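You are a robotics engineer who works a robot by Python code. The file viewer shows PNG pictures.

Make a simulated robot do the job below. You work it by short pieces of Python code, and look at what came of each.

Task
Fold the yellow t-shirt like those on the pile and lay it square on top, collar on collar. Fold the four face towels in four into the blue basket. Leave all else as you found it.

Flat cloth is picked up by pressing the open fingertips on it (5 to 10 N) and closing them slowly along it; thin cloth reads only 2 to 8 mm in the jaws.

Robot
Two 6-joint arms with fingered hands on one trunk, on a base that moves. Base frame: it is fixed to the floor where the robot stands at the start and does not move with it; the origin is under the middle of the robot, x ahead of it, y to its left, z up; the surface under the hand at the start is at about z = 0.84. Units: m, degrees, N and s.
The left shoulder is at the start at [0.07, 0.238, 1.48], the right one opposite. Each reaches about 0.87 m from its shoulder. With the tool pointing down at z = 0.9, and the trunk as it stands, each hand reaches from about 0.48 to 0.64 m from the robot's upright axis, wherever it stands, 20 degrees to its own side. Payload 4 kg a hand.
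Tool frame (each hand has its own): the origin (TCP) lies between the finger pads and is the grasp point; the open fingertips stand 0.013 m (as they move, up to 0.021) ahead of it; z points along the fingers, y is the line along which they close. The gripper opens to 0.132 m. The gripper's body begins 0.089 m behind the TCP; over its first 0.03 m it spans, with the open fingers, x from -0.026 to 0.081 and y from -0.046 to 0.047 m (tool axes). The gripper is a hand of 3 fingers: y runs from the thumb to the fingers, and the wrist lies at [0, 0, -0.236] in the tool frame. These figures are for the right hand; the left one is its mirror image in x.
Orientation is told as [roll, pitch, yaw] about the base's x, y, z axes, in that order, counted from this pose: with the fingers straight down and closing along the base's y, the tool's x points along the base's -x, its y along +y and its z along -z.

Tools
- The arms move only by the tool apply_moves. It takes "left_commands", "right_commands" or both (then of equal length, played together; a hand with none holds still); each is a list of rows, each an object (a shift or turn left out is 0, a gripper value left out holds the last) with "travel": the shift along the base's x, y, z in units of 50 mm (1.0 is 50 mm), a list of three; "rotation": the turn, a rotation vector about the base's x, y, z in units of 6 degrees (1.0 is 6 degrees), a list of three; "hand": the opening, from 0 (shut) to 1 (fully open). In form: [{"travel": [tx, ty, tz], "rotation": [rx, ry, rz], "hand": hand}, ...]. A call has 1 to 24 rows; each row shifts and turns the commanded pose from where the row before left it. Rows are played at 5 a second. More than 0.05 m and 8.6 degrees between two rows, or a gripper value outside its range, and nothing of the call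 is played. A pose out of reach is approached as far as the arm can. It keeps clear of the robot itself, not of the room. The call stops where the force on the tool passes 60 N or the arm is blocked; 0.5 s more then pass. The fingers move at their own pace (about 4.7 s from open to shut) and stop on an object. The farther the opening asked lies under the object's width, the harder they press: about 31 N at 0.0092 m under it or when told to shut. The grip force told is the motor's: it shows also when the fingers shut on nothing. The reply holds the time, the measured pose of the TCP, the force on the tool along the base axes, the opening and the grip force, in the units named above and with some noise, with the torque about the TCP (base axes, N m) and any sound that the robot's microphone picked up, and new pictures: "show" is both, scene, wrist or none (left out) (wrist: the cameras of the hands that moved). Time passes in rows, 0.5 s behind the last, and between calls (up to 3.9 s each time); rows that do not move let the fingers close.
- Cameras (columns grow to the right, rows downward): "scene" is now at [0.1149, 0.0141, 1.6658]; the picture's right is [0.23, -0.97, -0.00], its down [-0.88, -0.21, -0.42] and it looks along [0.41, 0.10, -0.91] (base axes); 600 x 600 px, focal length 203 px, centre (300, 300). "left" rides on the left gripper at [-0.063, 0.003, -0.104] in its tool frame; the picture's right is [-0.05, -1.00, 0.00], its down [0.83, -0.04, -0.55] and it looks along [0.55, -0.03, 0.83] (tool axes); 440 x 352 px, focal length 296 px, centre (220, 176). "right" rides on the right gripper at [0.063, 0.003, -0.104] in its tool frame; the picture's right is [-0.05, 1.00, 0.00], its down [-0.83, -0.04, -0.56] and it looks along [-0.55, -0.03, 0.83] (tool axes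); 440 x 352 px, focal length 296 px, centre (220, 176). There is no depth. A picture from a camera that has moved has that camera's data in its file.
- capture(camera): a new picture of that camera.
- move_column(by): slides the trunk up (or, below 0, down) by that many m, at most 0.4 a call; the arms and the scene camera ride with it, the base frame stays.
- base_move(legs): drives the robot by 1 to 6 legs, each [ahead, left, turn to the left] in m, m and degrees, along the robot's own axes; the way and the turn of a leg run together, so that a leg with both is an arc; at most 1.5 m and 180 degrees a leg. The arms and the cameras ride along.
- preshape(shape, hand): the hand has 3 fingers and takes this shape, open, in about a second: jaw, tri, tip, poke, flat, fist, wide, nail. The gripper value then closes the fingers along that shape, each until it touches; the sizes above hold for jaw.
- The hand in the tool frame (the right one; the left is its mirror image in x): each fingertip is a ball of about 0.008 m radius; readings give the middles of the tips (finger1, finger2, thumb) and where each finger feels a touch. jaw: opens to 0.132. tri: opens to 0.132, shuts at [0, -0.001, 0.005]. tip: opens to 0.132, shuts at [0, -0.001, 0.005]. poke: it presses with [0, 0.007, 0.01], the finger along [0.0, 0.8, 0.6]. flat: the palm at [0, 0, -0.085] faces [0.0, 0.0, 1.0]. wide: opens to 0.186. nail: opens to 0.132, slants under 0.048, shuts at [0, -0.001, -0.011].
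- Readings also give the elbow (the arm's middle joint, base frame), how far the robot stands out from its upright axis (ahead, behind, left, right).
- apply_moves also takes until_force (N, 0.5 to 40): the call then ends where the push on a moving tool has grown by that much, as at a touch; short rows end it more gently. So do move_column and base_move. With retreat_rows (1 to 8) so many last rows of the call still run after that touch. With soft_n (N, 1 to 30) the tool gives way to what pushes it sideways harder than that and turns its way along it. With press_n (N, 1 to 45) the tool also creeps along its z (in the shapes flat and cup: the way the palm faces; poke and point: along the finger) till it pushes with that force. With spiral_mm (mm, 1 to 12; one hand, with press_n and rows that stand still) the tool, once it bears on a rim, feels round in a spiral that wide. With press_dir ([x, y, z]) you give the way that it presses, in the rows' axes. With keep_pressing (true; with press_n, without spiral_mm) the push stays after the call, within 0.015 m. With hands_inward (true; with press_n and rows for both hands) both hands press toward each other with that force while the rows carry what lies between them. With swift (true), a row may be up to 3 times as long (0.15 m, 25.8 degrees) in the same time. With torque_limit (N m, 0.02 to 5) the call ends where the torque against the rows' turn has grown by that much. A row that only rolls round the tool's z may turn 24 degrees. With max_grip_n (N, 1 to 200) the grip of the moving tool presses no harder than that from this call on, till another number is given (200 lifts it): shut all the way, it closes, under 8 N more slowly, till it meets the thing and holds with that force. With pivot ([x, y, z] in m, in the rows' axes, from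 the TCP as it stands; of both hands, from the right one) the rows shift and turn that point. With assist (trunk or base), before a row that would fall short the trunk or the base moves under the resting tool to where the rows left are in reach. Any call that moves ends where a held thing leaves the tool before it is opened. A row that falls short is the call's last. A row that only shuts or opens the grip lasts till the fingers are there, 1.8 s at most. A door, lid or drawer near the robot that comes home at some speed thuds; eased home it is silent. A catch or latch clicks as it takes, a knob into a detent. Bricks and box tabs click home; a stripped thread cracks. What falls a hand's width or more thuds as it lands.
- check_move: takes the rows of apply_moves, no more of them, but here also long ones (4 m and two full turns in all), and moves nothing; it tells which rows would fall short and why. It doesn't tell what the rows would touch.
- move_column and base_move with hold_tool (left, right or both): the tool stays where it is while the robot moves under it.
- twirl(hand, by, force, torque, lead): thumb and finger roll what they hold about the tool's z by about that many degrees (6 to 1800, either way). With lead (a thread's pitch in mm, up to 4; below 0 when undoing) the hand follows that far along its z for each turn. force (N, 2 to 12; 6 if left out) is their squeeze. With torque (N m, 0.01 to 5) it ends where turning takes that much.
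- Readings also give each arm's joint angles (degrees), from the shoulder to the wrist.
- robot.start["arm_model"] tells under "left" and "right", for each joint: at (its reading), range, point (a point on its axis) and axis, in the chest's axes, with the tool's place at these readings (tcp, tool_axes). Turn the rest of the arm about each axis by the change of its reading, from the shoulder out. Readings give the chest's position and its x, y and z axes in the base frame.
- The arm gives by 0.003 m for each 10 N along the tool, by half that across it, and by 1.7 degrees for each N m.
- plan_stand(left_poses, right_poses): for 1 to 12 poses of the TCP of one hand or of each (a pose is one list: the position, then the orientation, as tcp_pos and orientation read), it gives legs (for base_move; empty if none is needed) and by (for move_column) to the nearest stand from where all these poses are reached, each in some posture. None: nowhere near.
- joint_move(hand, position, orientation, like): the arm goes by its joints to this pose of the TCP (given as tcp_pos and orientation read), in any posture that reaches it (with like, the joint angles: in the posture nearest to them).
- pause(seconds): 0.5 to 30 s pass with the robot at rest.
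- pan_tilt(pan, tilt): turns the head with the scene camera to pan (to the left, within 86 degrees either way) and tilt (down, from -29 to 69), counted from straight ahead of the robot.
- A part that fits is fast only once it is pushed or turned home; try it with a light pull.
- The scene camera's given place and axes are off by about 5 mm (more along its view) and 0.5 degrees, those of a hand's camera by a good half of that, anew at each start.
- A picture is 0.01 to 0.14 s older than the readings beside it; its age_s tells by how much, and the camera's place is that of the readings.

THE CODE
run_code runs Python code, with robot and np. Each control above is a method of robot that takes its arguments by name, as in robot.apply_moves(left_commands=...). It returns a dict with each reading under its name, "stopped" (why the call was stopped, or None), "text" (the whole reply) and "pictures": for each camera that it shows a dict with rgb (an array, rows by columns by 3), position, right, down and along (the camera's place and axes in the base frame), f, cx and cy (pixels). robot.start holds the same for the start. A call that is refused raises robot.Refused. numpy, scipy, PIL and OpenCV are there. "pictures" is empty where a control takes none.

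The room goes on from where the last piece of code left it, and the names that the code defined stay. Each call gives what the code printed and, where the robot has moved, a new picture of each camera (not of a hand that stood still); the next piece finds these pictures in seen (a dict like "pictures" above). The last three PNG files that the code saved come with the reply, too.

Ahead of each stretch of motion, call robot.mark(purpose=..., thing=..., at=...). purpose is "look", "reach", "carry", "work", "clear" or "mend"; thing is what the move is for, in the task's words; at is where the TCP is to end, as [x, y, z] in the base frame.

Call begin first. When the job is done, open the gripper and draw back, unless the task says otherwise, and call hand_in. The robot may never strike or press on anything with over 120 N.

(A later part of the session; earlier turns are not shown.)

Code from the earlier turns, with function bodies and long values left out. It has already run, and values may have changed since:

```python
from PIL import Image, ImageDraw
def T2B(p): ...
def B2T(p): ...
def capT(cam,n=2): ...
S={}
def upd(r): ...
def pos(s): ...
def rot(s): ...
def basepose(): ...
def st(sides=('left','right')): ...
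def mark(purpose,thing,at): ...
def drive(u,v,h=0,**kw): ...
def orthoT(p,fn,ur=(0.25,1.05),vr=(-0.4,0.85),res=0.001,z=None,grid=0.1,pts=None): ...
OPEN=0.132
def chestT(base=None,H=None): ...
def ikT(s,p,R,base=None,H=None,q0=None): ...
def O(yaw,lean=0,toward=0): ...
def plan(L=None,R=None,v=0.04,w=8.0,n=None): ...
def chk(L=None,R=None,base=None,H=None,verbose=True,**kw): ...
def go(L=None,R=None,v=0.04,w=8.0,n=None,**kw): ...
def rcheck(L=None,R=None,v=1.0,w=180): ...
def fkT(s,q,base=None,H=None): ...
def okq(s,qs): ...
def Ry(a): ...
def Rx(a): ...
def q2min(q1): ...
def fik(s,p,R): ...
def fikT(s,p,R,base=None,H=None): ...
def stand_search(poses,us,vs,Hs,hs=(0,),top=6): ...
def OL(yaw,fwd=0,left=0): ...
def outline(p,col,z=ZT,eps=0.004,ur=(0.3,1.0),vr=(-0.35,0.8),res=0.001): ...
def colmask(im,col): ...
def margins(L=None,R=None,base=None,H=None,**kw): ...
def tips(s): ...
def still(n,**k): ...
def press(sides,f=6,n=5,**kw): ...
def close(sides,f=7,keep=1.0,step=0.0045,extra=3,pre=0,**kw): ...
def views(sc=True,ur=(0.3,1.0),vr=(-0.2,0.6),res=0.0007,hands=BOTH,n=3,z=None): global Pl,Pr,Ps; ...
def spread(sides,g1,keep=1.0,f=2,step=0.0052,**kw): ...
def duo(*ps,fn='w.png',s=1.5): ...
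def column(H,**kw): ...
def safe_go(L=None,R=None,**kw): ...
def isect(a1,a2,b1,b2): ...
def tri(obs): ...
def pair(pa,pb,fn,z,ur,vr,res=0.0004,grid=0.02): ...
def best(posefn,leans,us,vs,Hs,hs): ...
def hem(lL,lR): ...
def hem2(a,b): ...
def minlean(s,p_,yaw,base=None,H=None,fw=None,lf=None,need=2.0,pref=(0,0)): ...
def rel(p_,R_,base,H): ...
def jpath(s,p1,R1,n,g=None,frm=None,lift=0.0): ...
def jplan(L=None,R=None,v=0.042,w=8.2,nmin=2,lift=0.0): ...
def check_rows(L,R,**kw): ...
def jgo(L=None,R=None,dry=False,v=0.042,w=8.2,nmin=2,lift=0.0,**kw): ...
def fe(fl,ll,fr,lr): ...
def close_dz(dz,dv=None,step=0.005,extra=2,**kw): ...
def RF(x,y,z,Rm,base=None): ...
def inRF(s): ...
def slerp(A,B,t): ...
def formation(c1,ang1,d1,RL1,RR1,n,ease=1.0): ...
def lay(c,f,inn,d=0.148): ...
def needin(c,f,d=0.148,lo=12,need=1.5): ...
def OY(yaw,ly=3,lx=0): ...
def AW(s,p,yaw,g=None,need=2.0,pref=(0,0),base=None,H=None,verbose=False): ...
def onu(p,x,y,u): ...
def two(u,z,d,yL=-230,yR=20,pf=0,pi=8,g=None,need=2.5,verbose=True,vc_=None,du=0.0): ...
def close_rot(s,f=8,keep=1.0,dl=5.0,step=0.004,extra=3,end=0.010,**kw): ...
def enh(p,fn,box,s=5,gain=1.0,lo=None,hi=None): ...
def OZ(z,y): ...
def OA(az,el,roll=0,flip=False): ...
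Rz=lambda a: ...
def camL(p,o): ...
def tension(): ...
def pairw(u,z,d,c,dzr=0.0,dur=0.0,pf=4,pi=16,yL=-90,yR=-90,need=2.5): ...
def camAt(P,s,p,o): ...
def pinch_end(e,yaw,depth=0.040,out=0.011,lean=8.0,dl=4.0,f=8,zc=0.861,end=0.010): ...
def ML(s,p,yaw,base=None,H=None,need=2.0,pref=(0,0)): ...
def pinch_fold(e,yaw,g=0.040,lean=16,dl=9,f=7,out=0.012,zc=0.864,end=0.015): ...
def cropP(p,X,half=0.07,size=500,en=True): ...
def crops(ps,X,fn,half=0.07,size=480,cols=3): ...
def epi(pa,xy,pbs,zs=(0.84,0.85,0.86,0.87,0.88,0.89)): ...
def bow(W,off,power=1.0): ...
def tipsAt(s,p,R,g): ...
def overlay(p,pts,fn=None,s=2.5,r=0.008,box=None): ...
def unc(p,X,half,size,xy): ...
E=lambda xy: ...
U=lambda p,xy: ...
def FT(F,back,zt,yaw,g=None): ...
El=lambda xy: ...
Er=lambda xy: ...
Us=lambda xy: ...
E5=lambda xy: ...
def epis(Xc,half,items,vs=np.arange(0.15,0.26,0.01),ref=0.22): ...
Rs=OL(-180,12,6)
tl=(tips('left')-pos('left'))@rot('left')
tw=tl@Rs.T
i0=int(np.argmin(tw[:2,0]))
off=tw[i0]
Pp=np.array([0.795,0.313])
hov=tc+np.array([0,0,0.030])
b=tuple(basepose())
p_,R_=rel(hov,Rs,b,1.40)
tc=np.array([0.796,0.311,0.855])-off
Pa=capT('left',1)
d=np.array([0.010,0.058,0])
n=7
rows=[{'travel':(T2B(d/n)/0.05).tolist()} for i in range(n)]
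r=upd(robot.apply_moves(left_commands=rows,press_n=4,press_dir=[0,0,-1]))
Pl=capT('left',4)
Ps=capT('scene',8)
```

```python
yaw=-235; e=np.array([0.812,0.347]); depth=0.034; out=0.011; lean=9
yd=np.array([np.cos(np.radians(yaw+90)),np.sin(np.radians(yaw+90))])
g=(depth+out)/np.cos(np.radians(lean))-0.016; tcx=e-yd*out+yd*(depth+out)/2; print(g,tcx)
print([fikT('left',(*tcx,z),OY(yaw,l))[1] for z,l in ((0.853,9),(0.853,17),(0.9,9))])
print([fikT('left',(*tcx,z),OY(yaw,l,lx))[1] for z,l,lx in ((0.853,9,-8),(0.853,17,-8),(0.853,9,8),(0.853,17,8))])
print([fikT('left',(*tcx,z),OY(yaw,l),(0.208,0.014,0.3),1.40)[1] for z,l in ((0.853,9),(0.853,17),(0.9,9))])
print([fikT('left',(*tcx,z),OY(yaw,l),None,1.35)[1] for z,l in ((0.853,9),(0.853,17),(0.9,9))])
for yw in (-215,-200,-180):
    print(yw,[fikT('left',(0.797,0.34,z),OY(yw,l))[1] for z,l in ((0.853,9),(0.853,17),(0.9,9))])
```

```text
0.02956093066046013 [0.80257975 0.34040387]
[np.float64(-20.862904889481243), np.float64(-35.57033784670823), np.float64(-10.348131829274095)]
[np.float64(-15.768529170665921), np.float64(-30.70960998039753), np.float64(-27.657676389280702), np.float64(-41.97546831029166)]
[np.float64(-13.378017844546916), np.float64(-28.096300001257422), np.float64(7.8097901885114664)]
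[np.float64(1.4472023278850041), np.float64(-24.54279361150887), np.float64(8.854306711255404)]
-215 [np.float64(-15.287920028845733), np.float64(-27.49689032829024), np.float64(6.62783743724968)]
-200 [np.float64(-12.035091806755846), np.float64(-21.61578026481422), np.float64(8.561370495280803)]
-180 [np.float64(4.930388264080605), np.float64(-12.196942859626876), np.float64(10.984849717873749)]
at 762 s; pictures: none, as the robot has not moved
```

```python
for yw in (-195,-190,-180):
    for lx in (0,-4,-8,-12):
        print(yw,lx,[round(float(fikT('left',p,OY(yw,l,lx))[1]),1) for p,l in (((0.794,0.342,0.852),10),((0.792,0.332,0.852),17))])
```

```text
-195 0 [-11.0, -16.6]
-195 -4 [6.4, -10.7]
-195 -8 [9.6, 6.3]
-195 -12 [11.8, 9.2]
-190 0 [1.6, -14.3]
-190 -4 [7.5, 3.7]
-190 -8 [10.4, 8.0]
-190 -12 [12.6, 10.6]
-180 0 [5.1, 1.9]
-180 -4 [9.2, 7.7]
-180 -8 [11.9, 10.7]
-180 -12 [13.9, 12.9]
at 762 s; pictures: none, as the robot has not moved
```

```python
yaw=-190; e=np.array([0.797,0.353]); depth=0.032; out=0.011; lean=11; lx=-7
yd=np.array([np.cos(np.radians(yaw+90)),np.sin(np.radians(yaw+90))])
g=(depth+out)/np.cos(np.radians(lean))-0.016; tcx=e-yd*out+yd*(depth+out)/2+np.array([-0.0006,0.001]); print(g,tcx)
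mark('mend','orange face towel',(*tcx,0.855))
L=[((0.812,0.392,0.882),OL(-182,11,2),0.032),((*tcx,0.888),OY(yaw,lean,lx),g),((*tcx,0.861),OY(yaw,lean,lx),g)]
safe_go(L,None,v=[0.02,0.025,0.014])
r=upd(robot.apply_moves(left_commands=still(4,travel=[0,0,0]),press_n=7,press_dir=[0,0,-1]))
print('pressed',tips('left').round(4).tolist(),B2T(S['left_ft_force']).round(1)); P1=capT('left',2)
Image.fromarray(P1['rgb']).resize((880,704),Image.LANCZOS).save('w.png')
```

```text
0.027804817883074207 [0.79457669 0.34365952]
pressed [[0.7793, 0.3235, 0.8564], [0.8036, 0.32, 0.8591], [0.7997, 0.3648, 0.8513]] [-1.3  1.4  6.4]
at 765 s; pictures: scene, left, w.png
```

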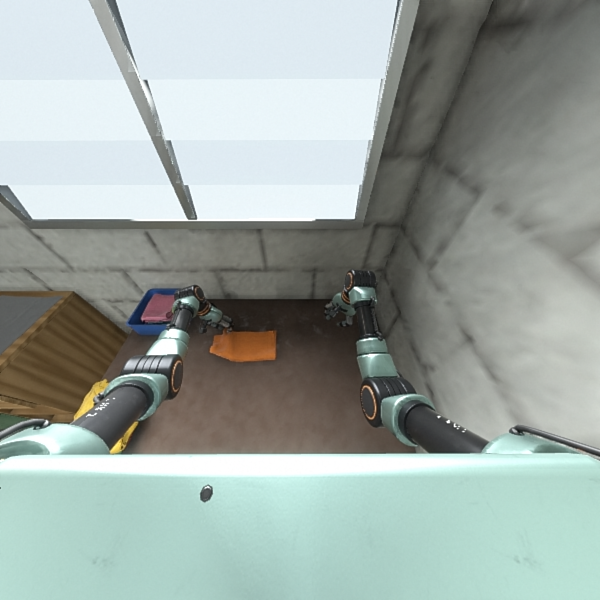

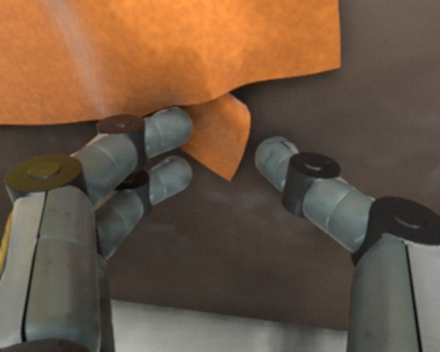

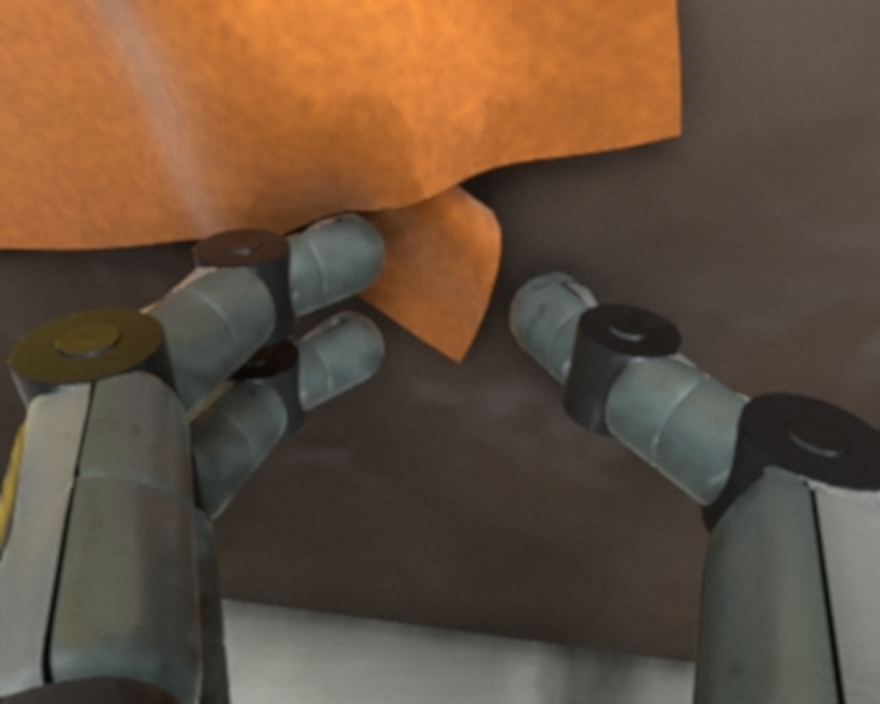

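```python
print([round(float(fikT('left',(0.792,0.334,0.853),OY(-190,l,-7))[1]),1) for l in (17,20,23)])
m_=fikT('left',(0.792,0.334,0.853),OY(-190,22,-7))[1]
dl=11 if m_>1.5 else 8
close_rot('left',7,keep=1.0,dl=dl,end=0.008,press_dir=[0,0,-1])
print('closed',dl,tips('left').round(4).tolist(),S['left_opening'],S['left_gripper_force'],S['stopped'])
P2=capT('left',2); Image.fromarray(P2['rgb']).resize((880,704),Image.LANCZOS).save('w.png')
```

```text
[6.8, 4.2, -11.3]
closed 8 [[0.782, 0.3309, 0.8523], [0.8059, 0.331, 0.8547], [0.7951, 0.3366, 0.8537]] 0.0053 30.8 None
at 768 s; pictures: scene, left, w.png
```

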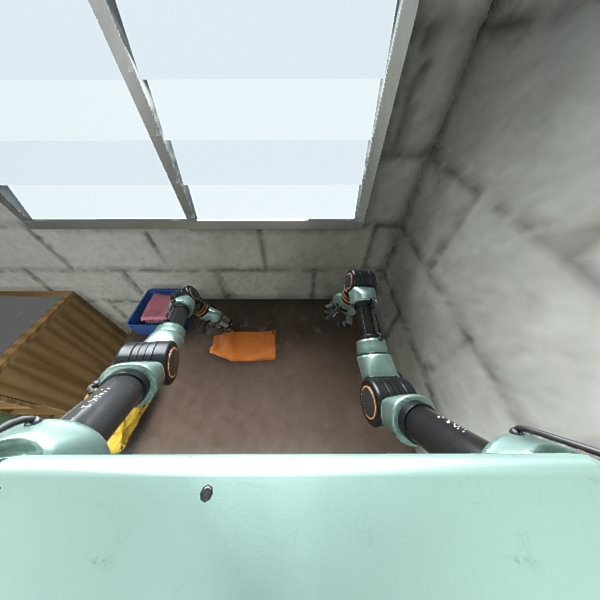

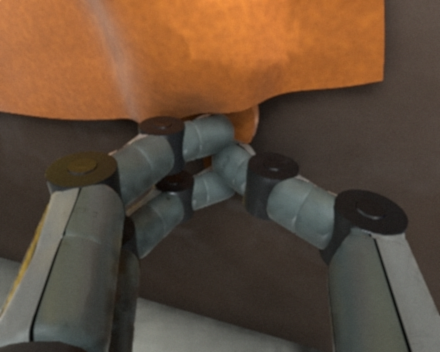

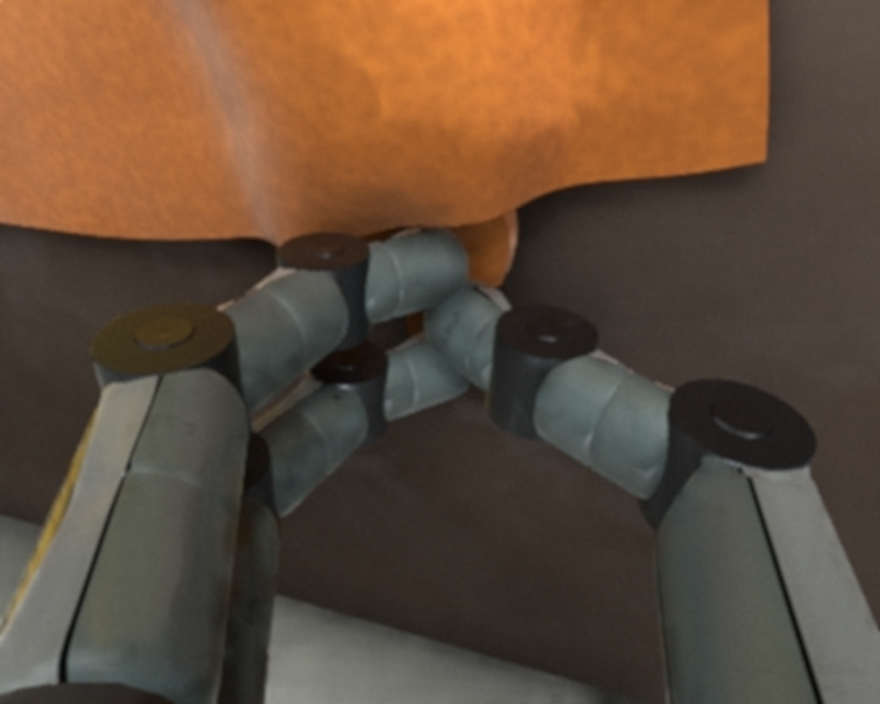

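```python
safe_go([((0.797,0.336,0.872),OY(-188,14,-8),None),((0.80,0.345,0.915),OY(-182,4,-8),0.03)],None,v=[0.012,0.02]); st()
views(ur=(0.6,0.88),vr=(0.07,0.45),res=0.0004,hands=('left',),z=0.846,n=6)
orthoT(Pl,'o1.png',ur=(0.72,0.86),vr=(0.26,0.42),res=0.00018,z=0.846,grid=0.02)
```

```text
left pos [0.7984 0.345  0.9122] ori [  4.1   8.3 178.4] F [0.6 0.2 0.5] open 0.0306 grip 0.0 q [30.7, 12.8, 0.0, 64.1, 16.1, -87.5, -97.4]
right pos [ 0.7699 -0.1193  0.9554] ori [ 11.2   2.9 -44.5] F [-0.7 -0.3  0.3] open 0.0292 grip 0.1 q [26.7, -8.4, 0.0, 79.0, 2.0, -99.4, -41.3]
t 769.1 base [0.188 0.014 0.3  ] H 1.4005 stopped: None
at 769 s; pictures: scene, left, o0.png, w.png, o1.png
```

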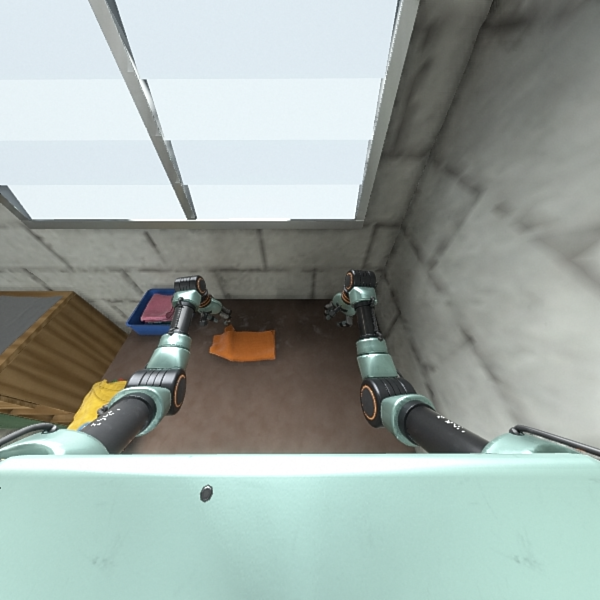

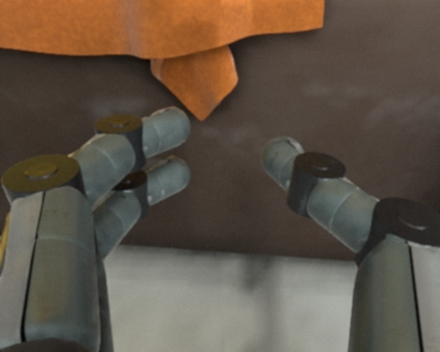

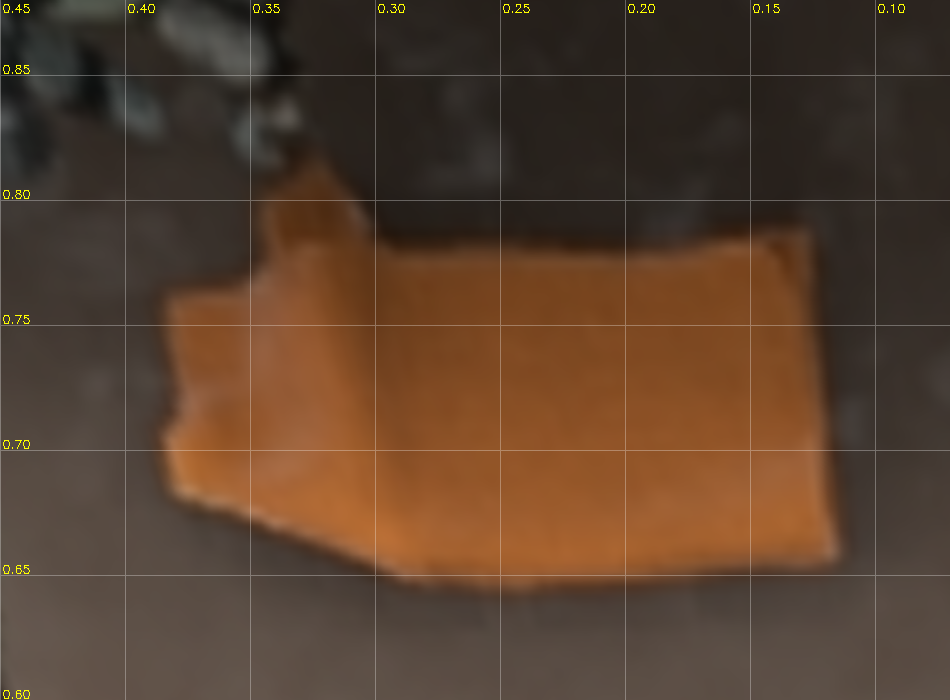

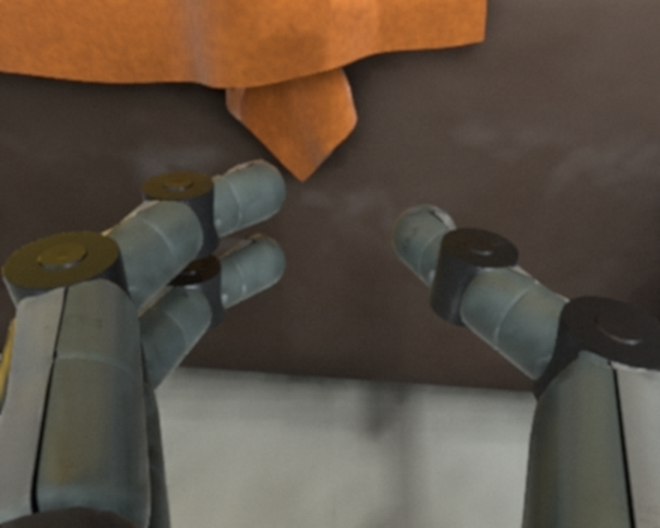

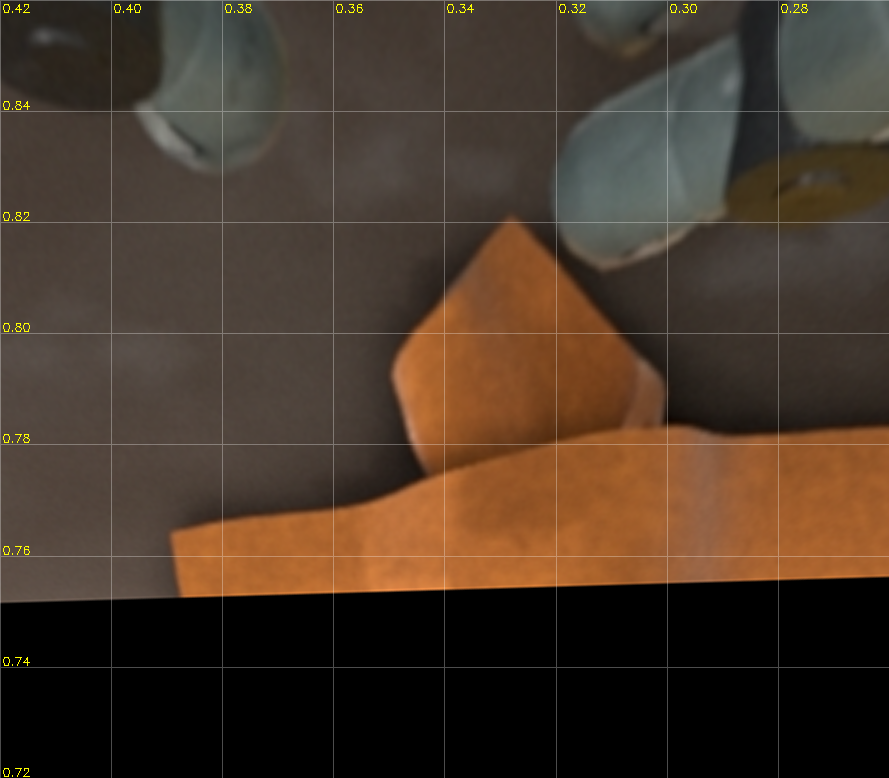

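```python
Rw=OL(-180,4,0); gw=0.056
mark('mend','orange face towel',(0.798,0.365,0.857))
safe_go([((0.7985,0.324,0.885),Rw,gw),((0.7985,0.322,0.864),Rw,gw)],None,v=[0.018,0.012]); t=tips('left'); print(t.round(4),B2T(S['left_ft_force']).round(1))
zt=pos('left')[2]-(t[0,2]-0.8515); print(zt)
Pa=capT('left',1)
safe_go([((0.7985,0.323,zt),Rw,gw),((0.7975,0.362,zt),Rw,gw)],None,v=[0.008,0.010],until_force=10); print(tips('left').round(4),B2T(S['left_ft_force']).round(1),S['stopped'])
views(ur=(0.6,0.88),vr=(0.07,0.45),res=0.0004,hands=('left',),z=0.846,n=4)
Image.fromarray(np.hstack([Pa['rgb'],Pl['rgb']])).resize((1760,704),Image.LANCZOS).save('w.png')
```

```text
[[0.787  0.285  0.8578]
 [0.8108 0.2854 0.8593]
 [0.7988 0.3584 0.8588]] [0.3 0.4 0.2]
0.857168610049543
[[0.7858 0.3268 0.8512]
 [0.8096 0.3271 0.8529]
 [0.7975 0.4002 0.8529]] [ 0.5 -0.1  0.5] None
at 773 s; pictures: scene, left, o0.png, w.png
```

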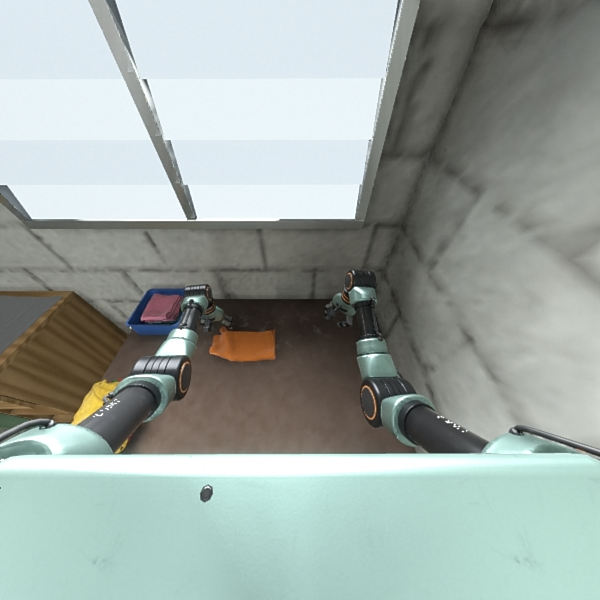

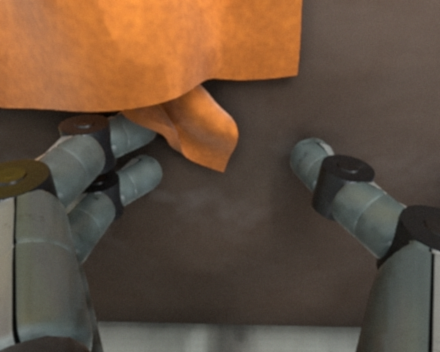

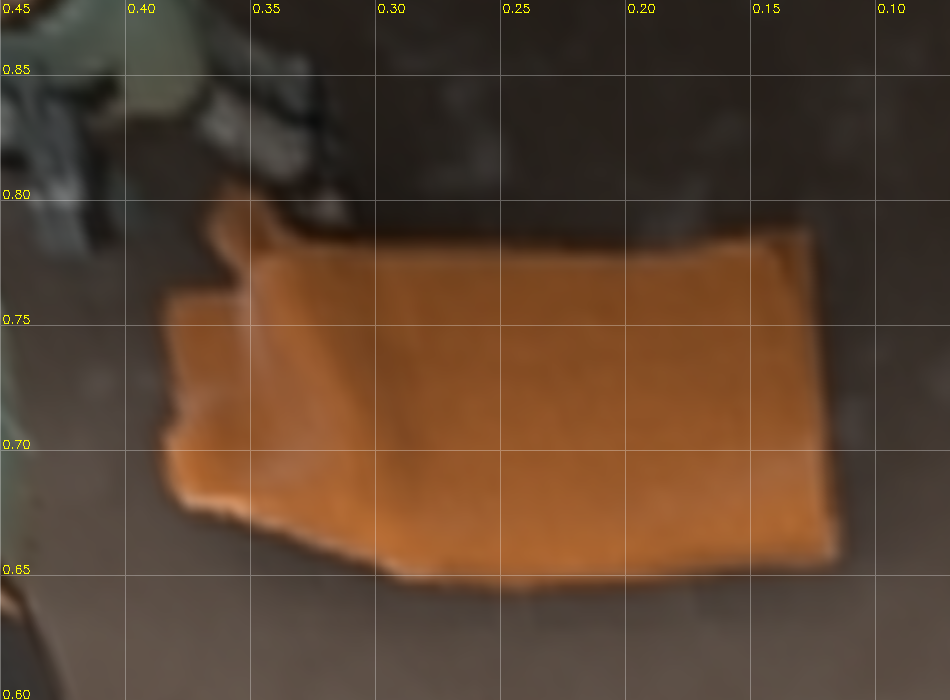

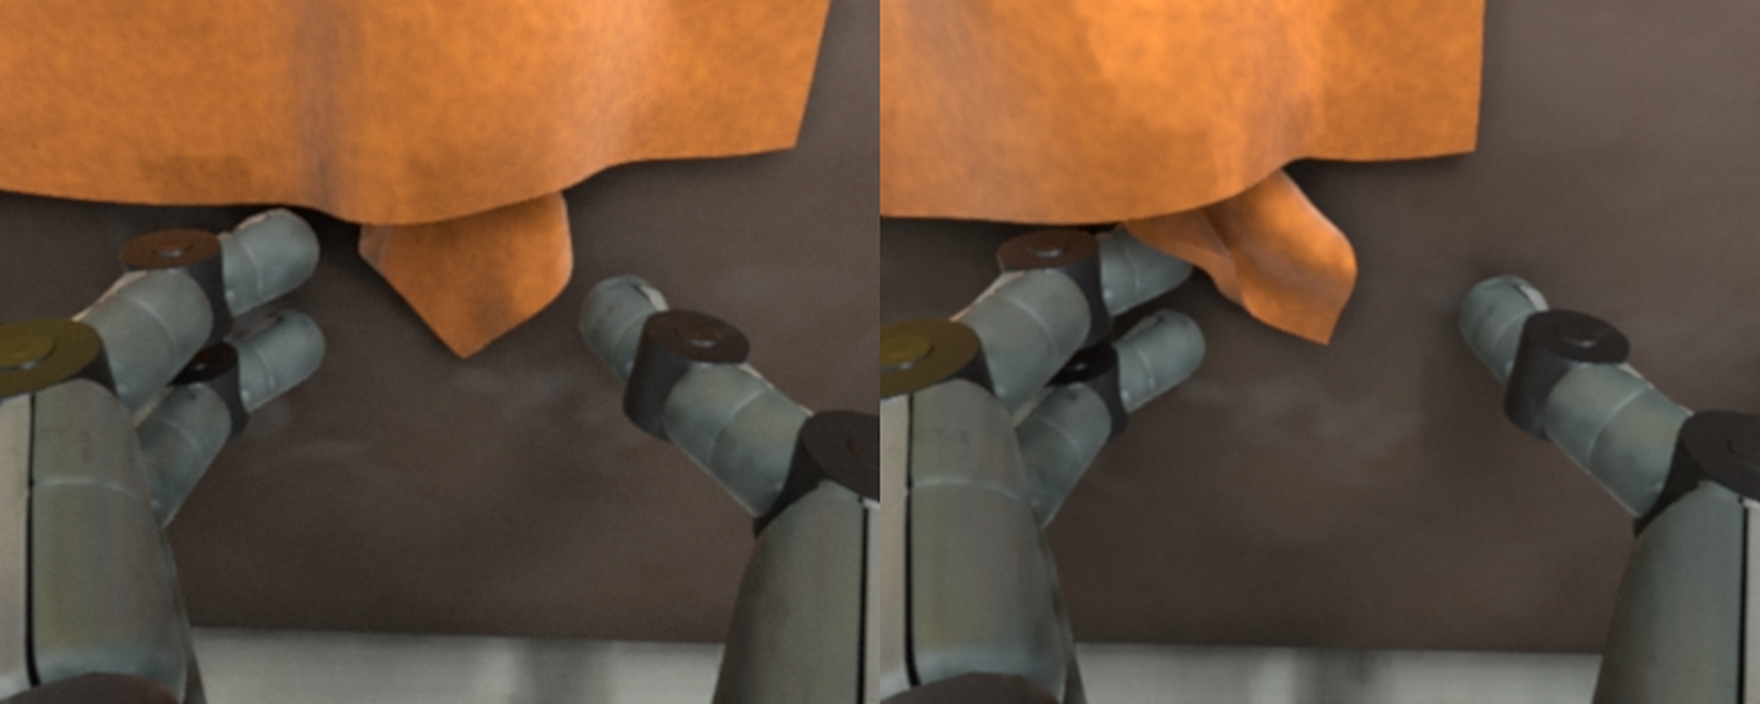

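```python
p0=pos('left'); g0=S['left_opening']; print(p0,g0)
pt=np.array([0.7905,0.355,p0[2]-0.0025]); n=12
rv=np.array([0,0,12.0])
rows=[{'travel':(T2B((pt-p0)/n)/0.05).tolist(),'rotation':(T2B(rv)/n/6).tolist(),'hand':float(max(0,g0*(1-(i+1)/(n+1)))/OPEN)} for i in range(n)]+still(4,hand=0.0)
r=upd(robot.apply_moves(left_commands=rows))
print(tips('left').round(4).tolist(),S['left_opening'],S['left_gripper_force'],S['stopped'],B2T(S['left_ft_force']).round(1))
P2=capT('left',2); Image.fromarray(P2['rgb']).resize((880,704),Image.LANCZOS).save('w.png')
```

```text
[0.7972722  0.36288577 0.8573    ] 0.0559
[[0.7819, 0.3405, 0.8493], [0.8027, 0.3564, 0.8561], [0.7892, 0.3567, 0.8551]] 0.0044 31.3 None [ 1.1 -0.1  1.4]
at 776 s; pictures: scene, left, w.png
```

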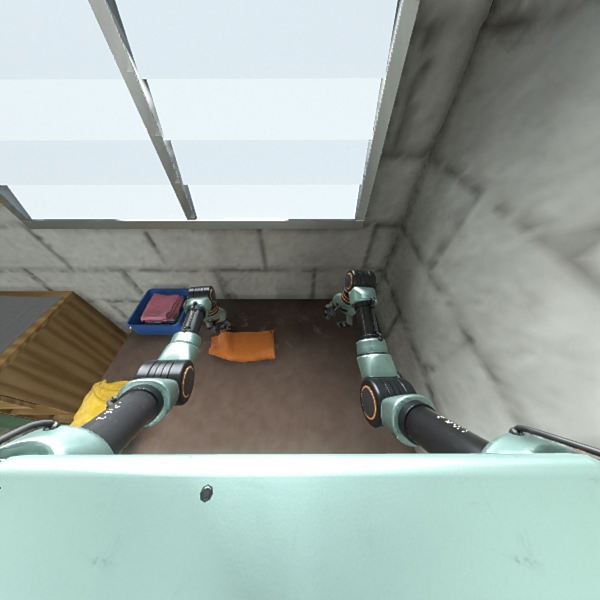

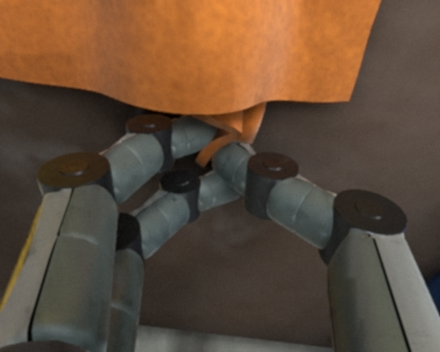

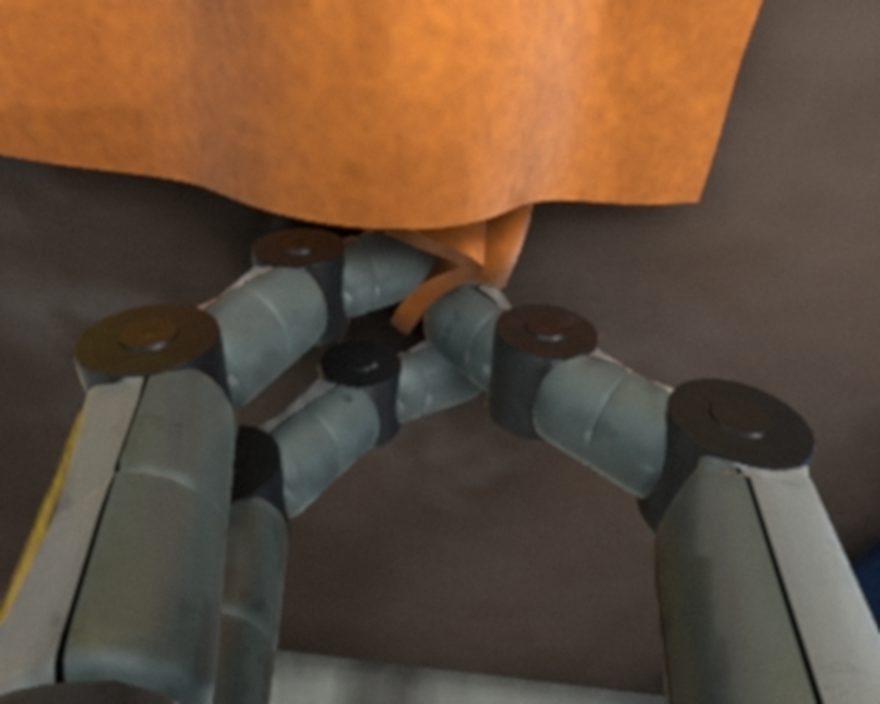

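```python
safe_go([((0.793,0.365,0.872),OL(-168,4,0),None),((0.795,0.392,0.876),OL(-168,4,-3),None)],None,v=[0.010,0.012]); print(tips('left').round(4).tolist(),S['left_opening']); st()
views(ur=(0.6,0.88),vr=(0.07,0.45),res=0.0004,hands=('left',),z=0.846,n=4)
Image.fromarray(Pl['rgb']).resize((880,704),Image.LANCZOS).save('w.png')
```

```text
[[0.7862, 0.3792, 0.8714], [0.8062, 0.397, 0.877], [0.7937, 0.3957, 0.8762]] 0.0041
left pos [0.7951 0.3927 0.8763] ori [   3.5    3.3 -168.1] F [ 0.7 -0.3  0.5] open 0.0041 grip 31.4 q [36.8, 15.5, 0.0, 47.0, 15.8, -81.4, -89.2]
right pos [ 0.7701 -0.119   0.9552] ori [ 11.1   2.8 -44.5] F [-0.7  0.   0.4] open 0.0292 grip 0.0 q [26.7, -8.4, 0.0, 79.1, 2.0, -99.4, -41.3]
t 778.0 base [0.188 0.014 0.3  ] H 1.4005 stopped: None
at 778 s; pictures: scene, left, o0.png, w.png
```

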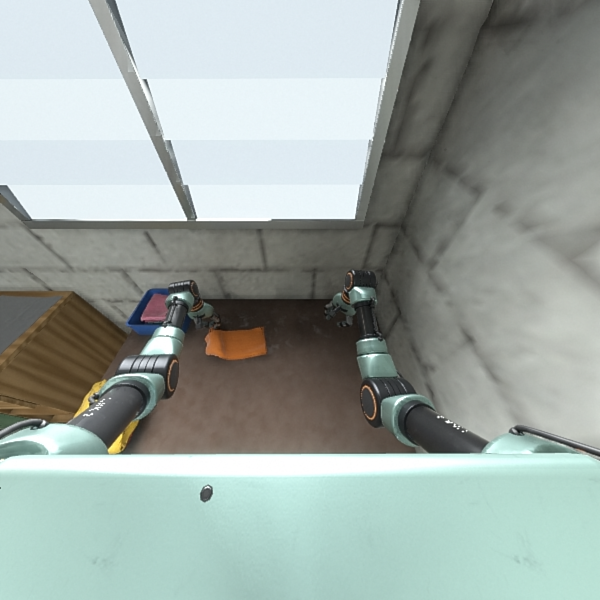

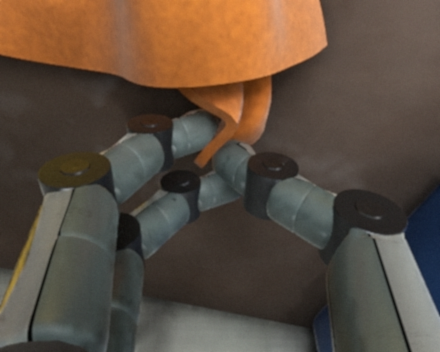

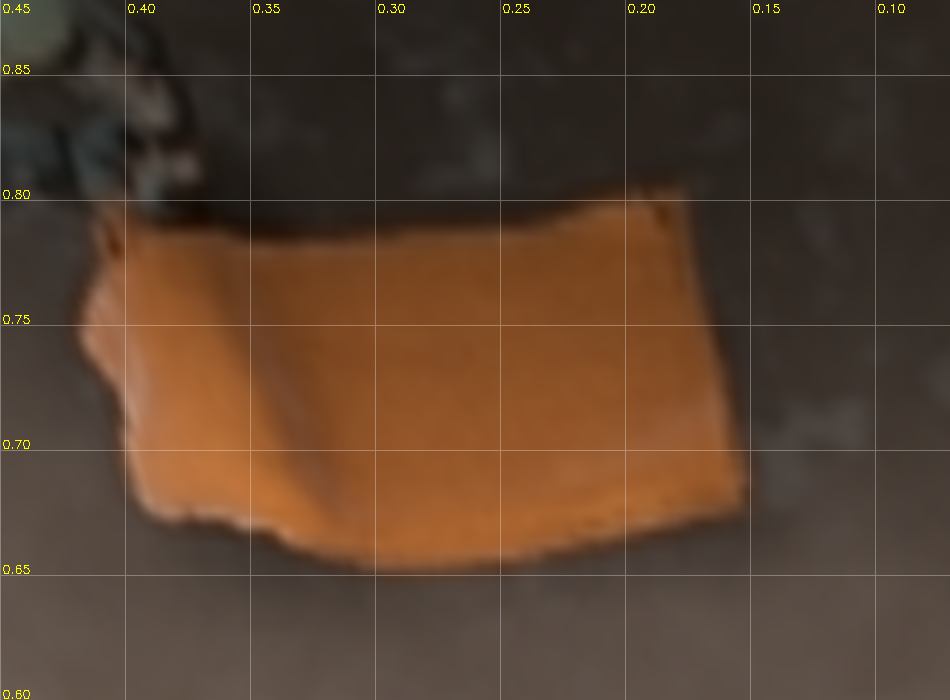

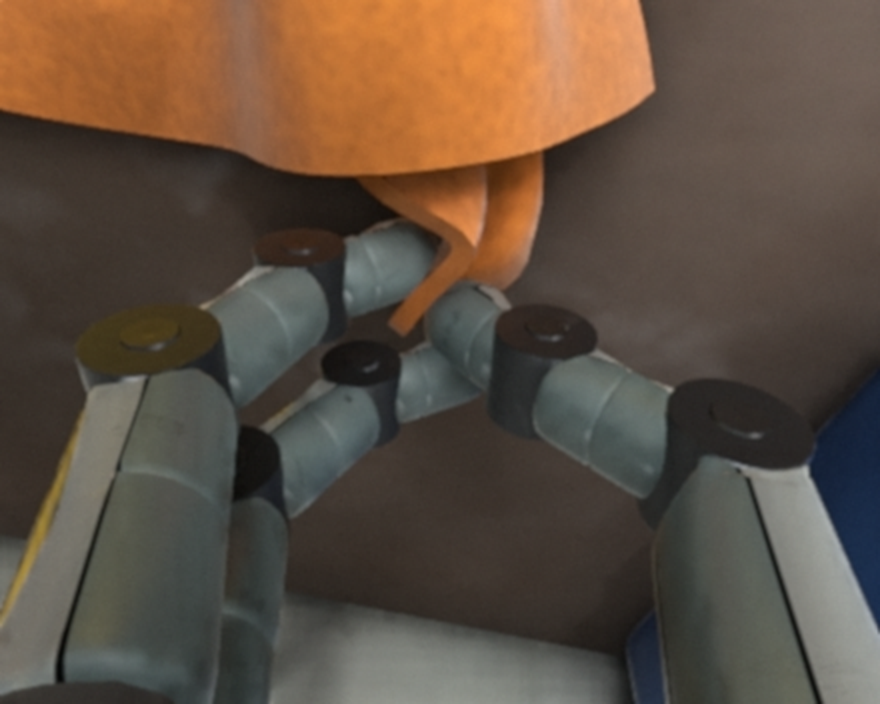

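```python
safe_go([((0.797,0.390,0.905),OL(-168,4,-3),None),((0.800,0.385,0.935),OL(-168,4,-3),None)],None,v=[0.014,0.014]); print(tips('left').round(4).tolist(),S['left_opening']); st()
views(ur=(0.6,0.88),vr=(0.1,0.48),res=0.0004,hands=('left',),z=0.846,n=4)
Image.fromarray(Pl['rgb']).resize((880,704),Image.LANCZOS).save('w.png')
```

```text
[[0.7907, 0.3714, 0.9304], [0.8106, 0.3893, 0.9358], [0.798, 0.3879, 0.935]] 0.0035
left pos [0.7995 0.385  0.9352] ori [   4.     3.2 -168. ] F [0.6 0.1 0.1] open 0.0035 grip 30.7 q [36.2, 16.2, 0.0, 58.7, 16.9, -92.2, -86.3]
right pos [ 0.7701 -0.1191  0.9552] ori [ 11.1   2.8 -44.5] F [-0.7 -0.2  0.4] open 0.0292 grip 0.1 q [26.7, -8.4, 0.0, 79.0, 2.0, -99.4, -41.3]
t 779.6 base [0.188 0.014 0.3  ] H 1.4005 stopped: None
at 780 s; pictures: scene, left, o0.png, w.png
```

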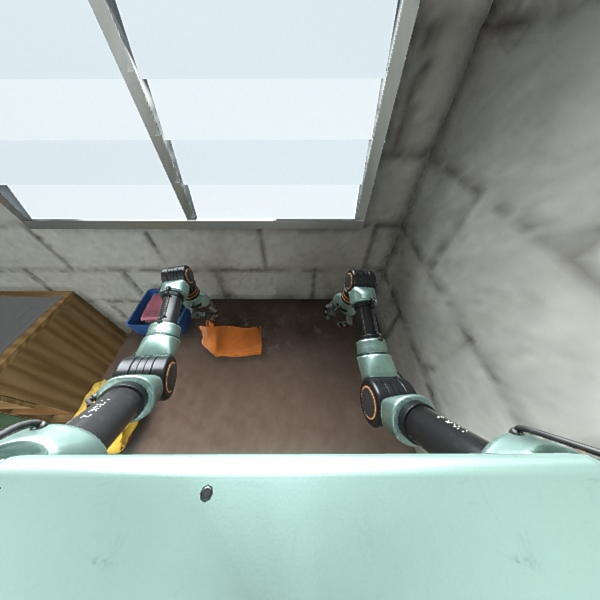

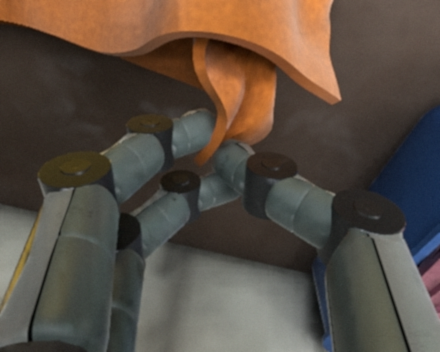

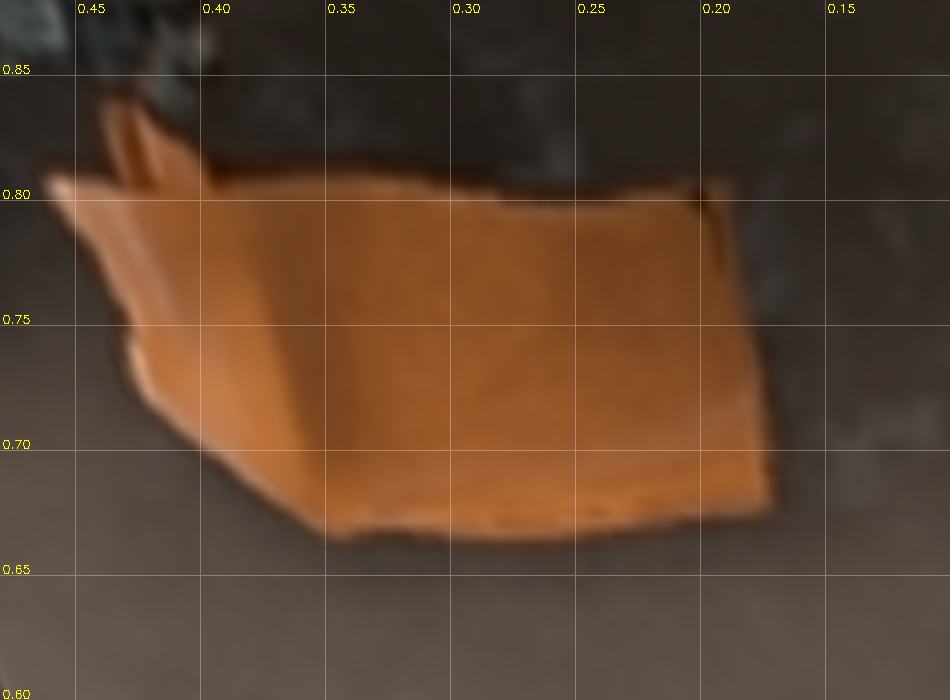

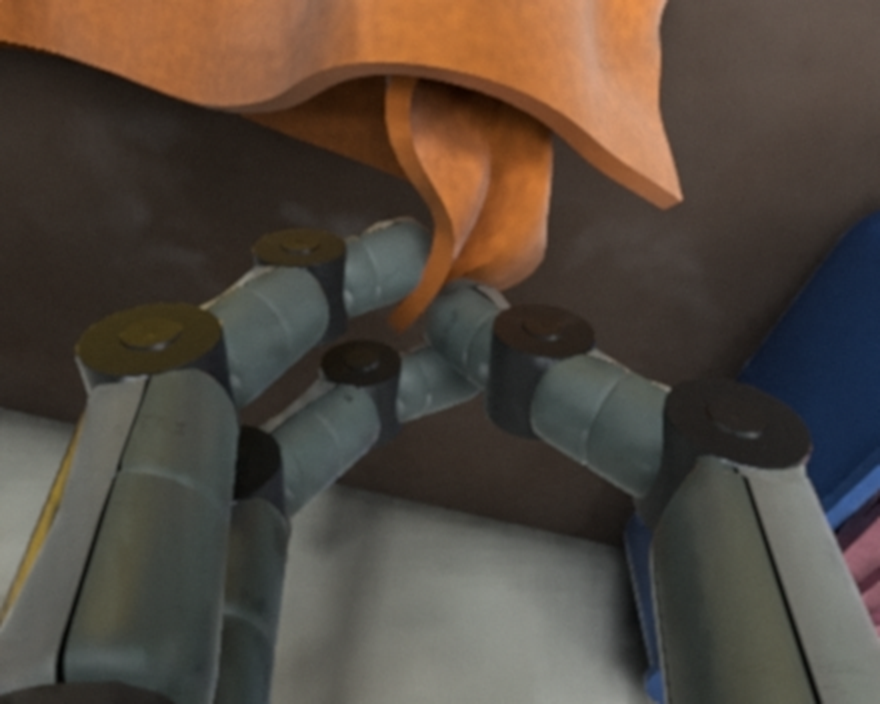

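```python
safe_go([((0.803,0.400,0.925),OY(-135,14,0),None),((0.803,0.415,0.912),OY(-100,22,0),None)],None,v=0.012,w=7); print(tips('left').round(4).tolist(),S['left_opening']); st()
views(ur=(0.6,0.88),vr=(0.13,0.51),res=0.0004,hands=('left',),z=0.846,n=4)
Image.fromarray(Pl['rgb']).resize((880,704),Image.LANCZOS).save('w.png')
```

```text
[[0.8126, 0.4007, 0.9113], [0.8034, 0.4265, 0.9116], [0.8001, 0.4143, 0.9111]] 0.003
left pos [0.8032 0.4146 0.9122] ori [ 21.9   0.  -99.6] F [ 0.5 -0.1  0.3] open 0.003 grip 31.0 q [22.1, 22.6, 0.0, 70.8, 27.4, -73.2, -17.6]
right pos [ 0.77   -0.1191  0.9553] ori [ 11.1   2.8 -44.5] F [-0.7 -0.3  0.4] open 0.0292 grip 0.0 q [26.8, -8.4, 0.0, 78.9, 2.1, -99.3, -41.3]
t 782.5 base [0.188 0.014 0.3  ] H 1.4005 stopped: None
at 783 s; pictures: scene, left, o0.png, w.png
```

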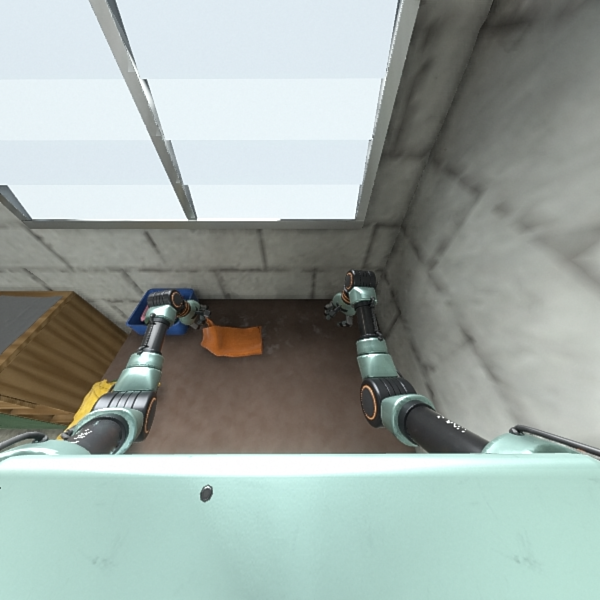

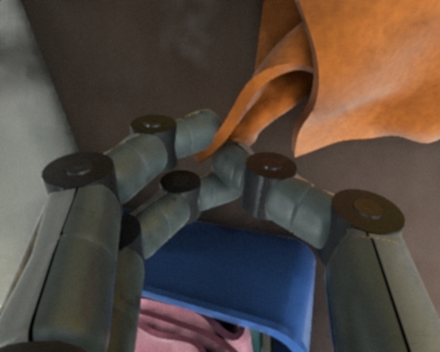

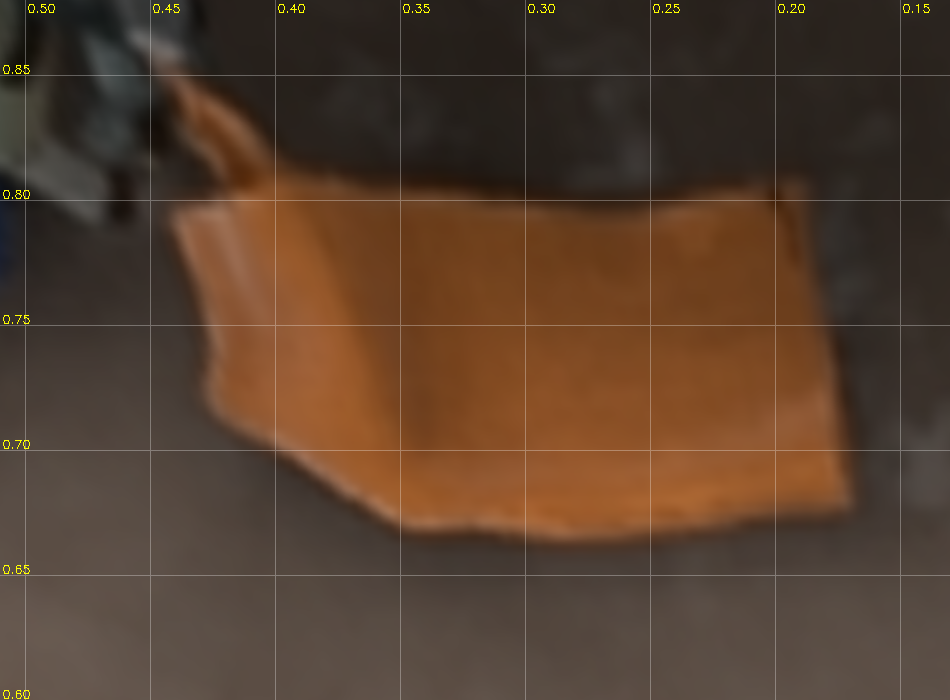

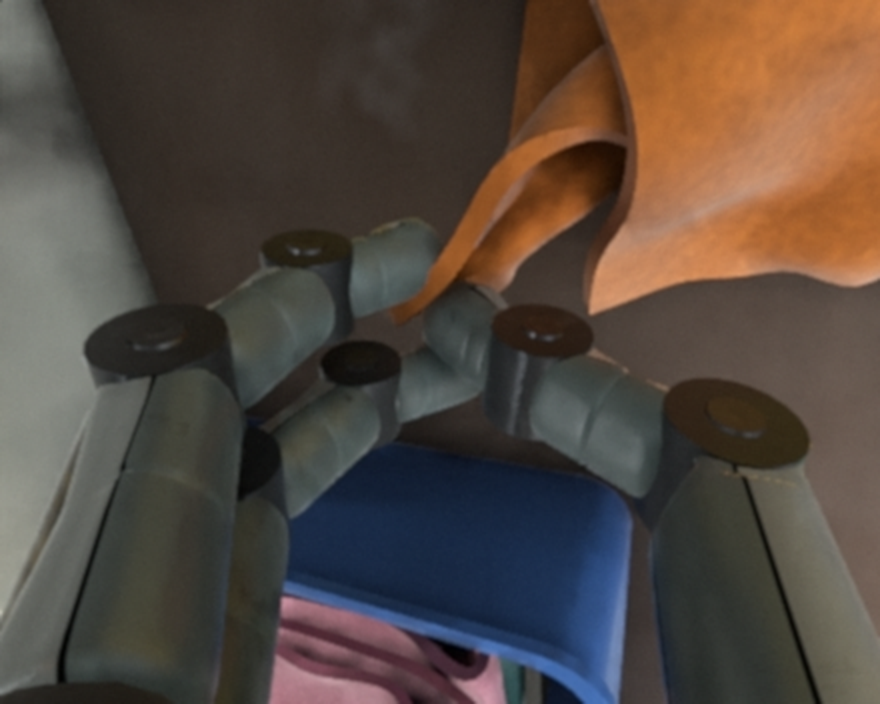

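```python
for b in [(0.188,0.014,0.3),(0.2,0.05,0),(0.2,0.075,0),(0.2,0.10,0),(0.2,0.14,0)]:
    res=[]
    for p in [(0.765,0.215,0.86),(0.73,0.205,0.86),(0.70,0.195,0.86)]:
        try:
            d,f,l=minlean('right',p,-45,b,1.40,fw=np.arange(-20,61,2),lf=np.arange(-10,66,2),need=3.0,pref=(0,0)); res.append((f,l))
        except Exception as ex: res.append(str(ex))
    print(b,res,round(float(fikT('left',pos('left'),rot('left'),b,1.40)[1]),1))
print(S['stands out'],S['trunk travel left (down, up)'])
```

```text
(0.188, 0.014, 0.3) [(None, None), (None, None), (None, None)] 18.9
(0.2, 0.05, 0) [(None, None), (None, None), (None, None)] 21.4
(0.2, 0.075, 0) [(None, None), (None, None), (None, None)] 22.0
(0.2, 0.1, 0) [(None, None), (None, None), (None, None)] 22.2
(0.2, 0.14, 0) [(np.int64(2), np.int64(50)), (np.int64(-10), np.int64(44)), (np.int64(-18), np.int64(42))] 16.6
[0.65, 0.26, 0.46, 0.3] [-0.846, 0.094]
at 783 s; pictures: none, as the robot has not moved
```

```python
L=[((0.800,0.424,0.908),OY(-108,40,0),None),((0.795,0.436,0.903),OY(-112,56,0),None)]
print(margins(L,None))
# clearance of the hand's axis from the basket's right near corner / right rim
for p_,R_,_ in L:
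    z=R_[:,2]; print([ (np.round(np.array(p_)-z*s,3).tolist()) for s in (0.05,0.1,0.15,0.236)])
```

```text
{'left': (17.8, 5, 6)}
[[0.769, 0.434, 0.946], [0.739, 0.444, 0.985], [0.708, 0.454, 1.023], [0.656, 0.471, 1.089]]
[[0.757, 0.452, 0.931], [0.718, 0.467, 0.959], [0.68, 0.483, 0.987], [0.614, 0.509, 1.035]]
at 783 s; pictures: none, as the robot has not moved
```

```python
safe_go(L,None,v=0.01,w=6); print(tips('left').round(4).tolist(),S['left_opening']); st()
views(ur=(0.6,0.88),vr=(0.13,0.53),res=0.0004,hands=('left',),z=0.846,n=4)
Image.fromarray(Pl['rgb']).resize((880,704),Image.LANCZOS).save('w.png')
```

```text
[[0.7995, 0.4219, 0.9076], [0.7989, 0.4477, 0.9011], [0.7928, 0.4369, 0.8993]] 0.0028
left pos [0.7948 0.437  0.9019] ori [  56.     0.2 -112.2] F [ 0.5 -0.5  0.2] open 0.0028 grip 31.3 q [6.5, 32.4, 0.0, 66.0, 84.7, -37.5, -66.5]
right pos [ 0.77   -0.1186  0.9553] ori [ 11.1   2.8 -44.5] F [-0.6 -0.4  0.4] open 0.0292 grip 0.1 q [26.8, -8.4, 0.0, 78.8, 2.1, -99.3, -41.3]
t 784.4 base [0.188 0.014 0.3  ] H 1.4005 stopped: None
at 785 s; pictures: scene, left, o0.png, w.png
```

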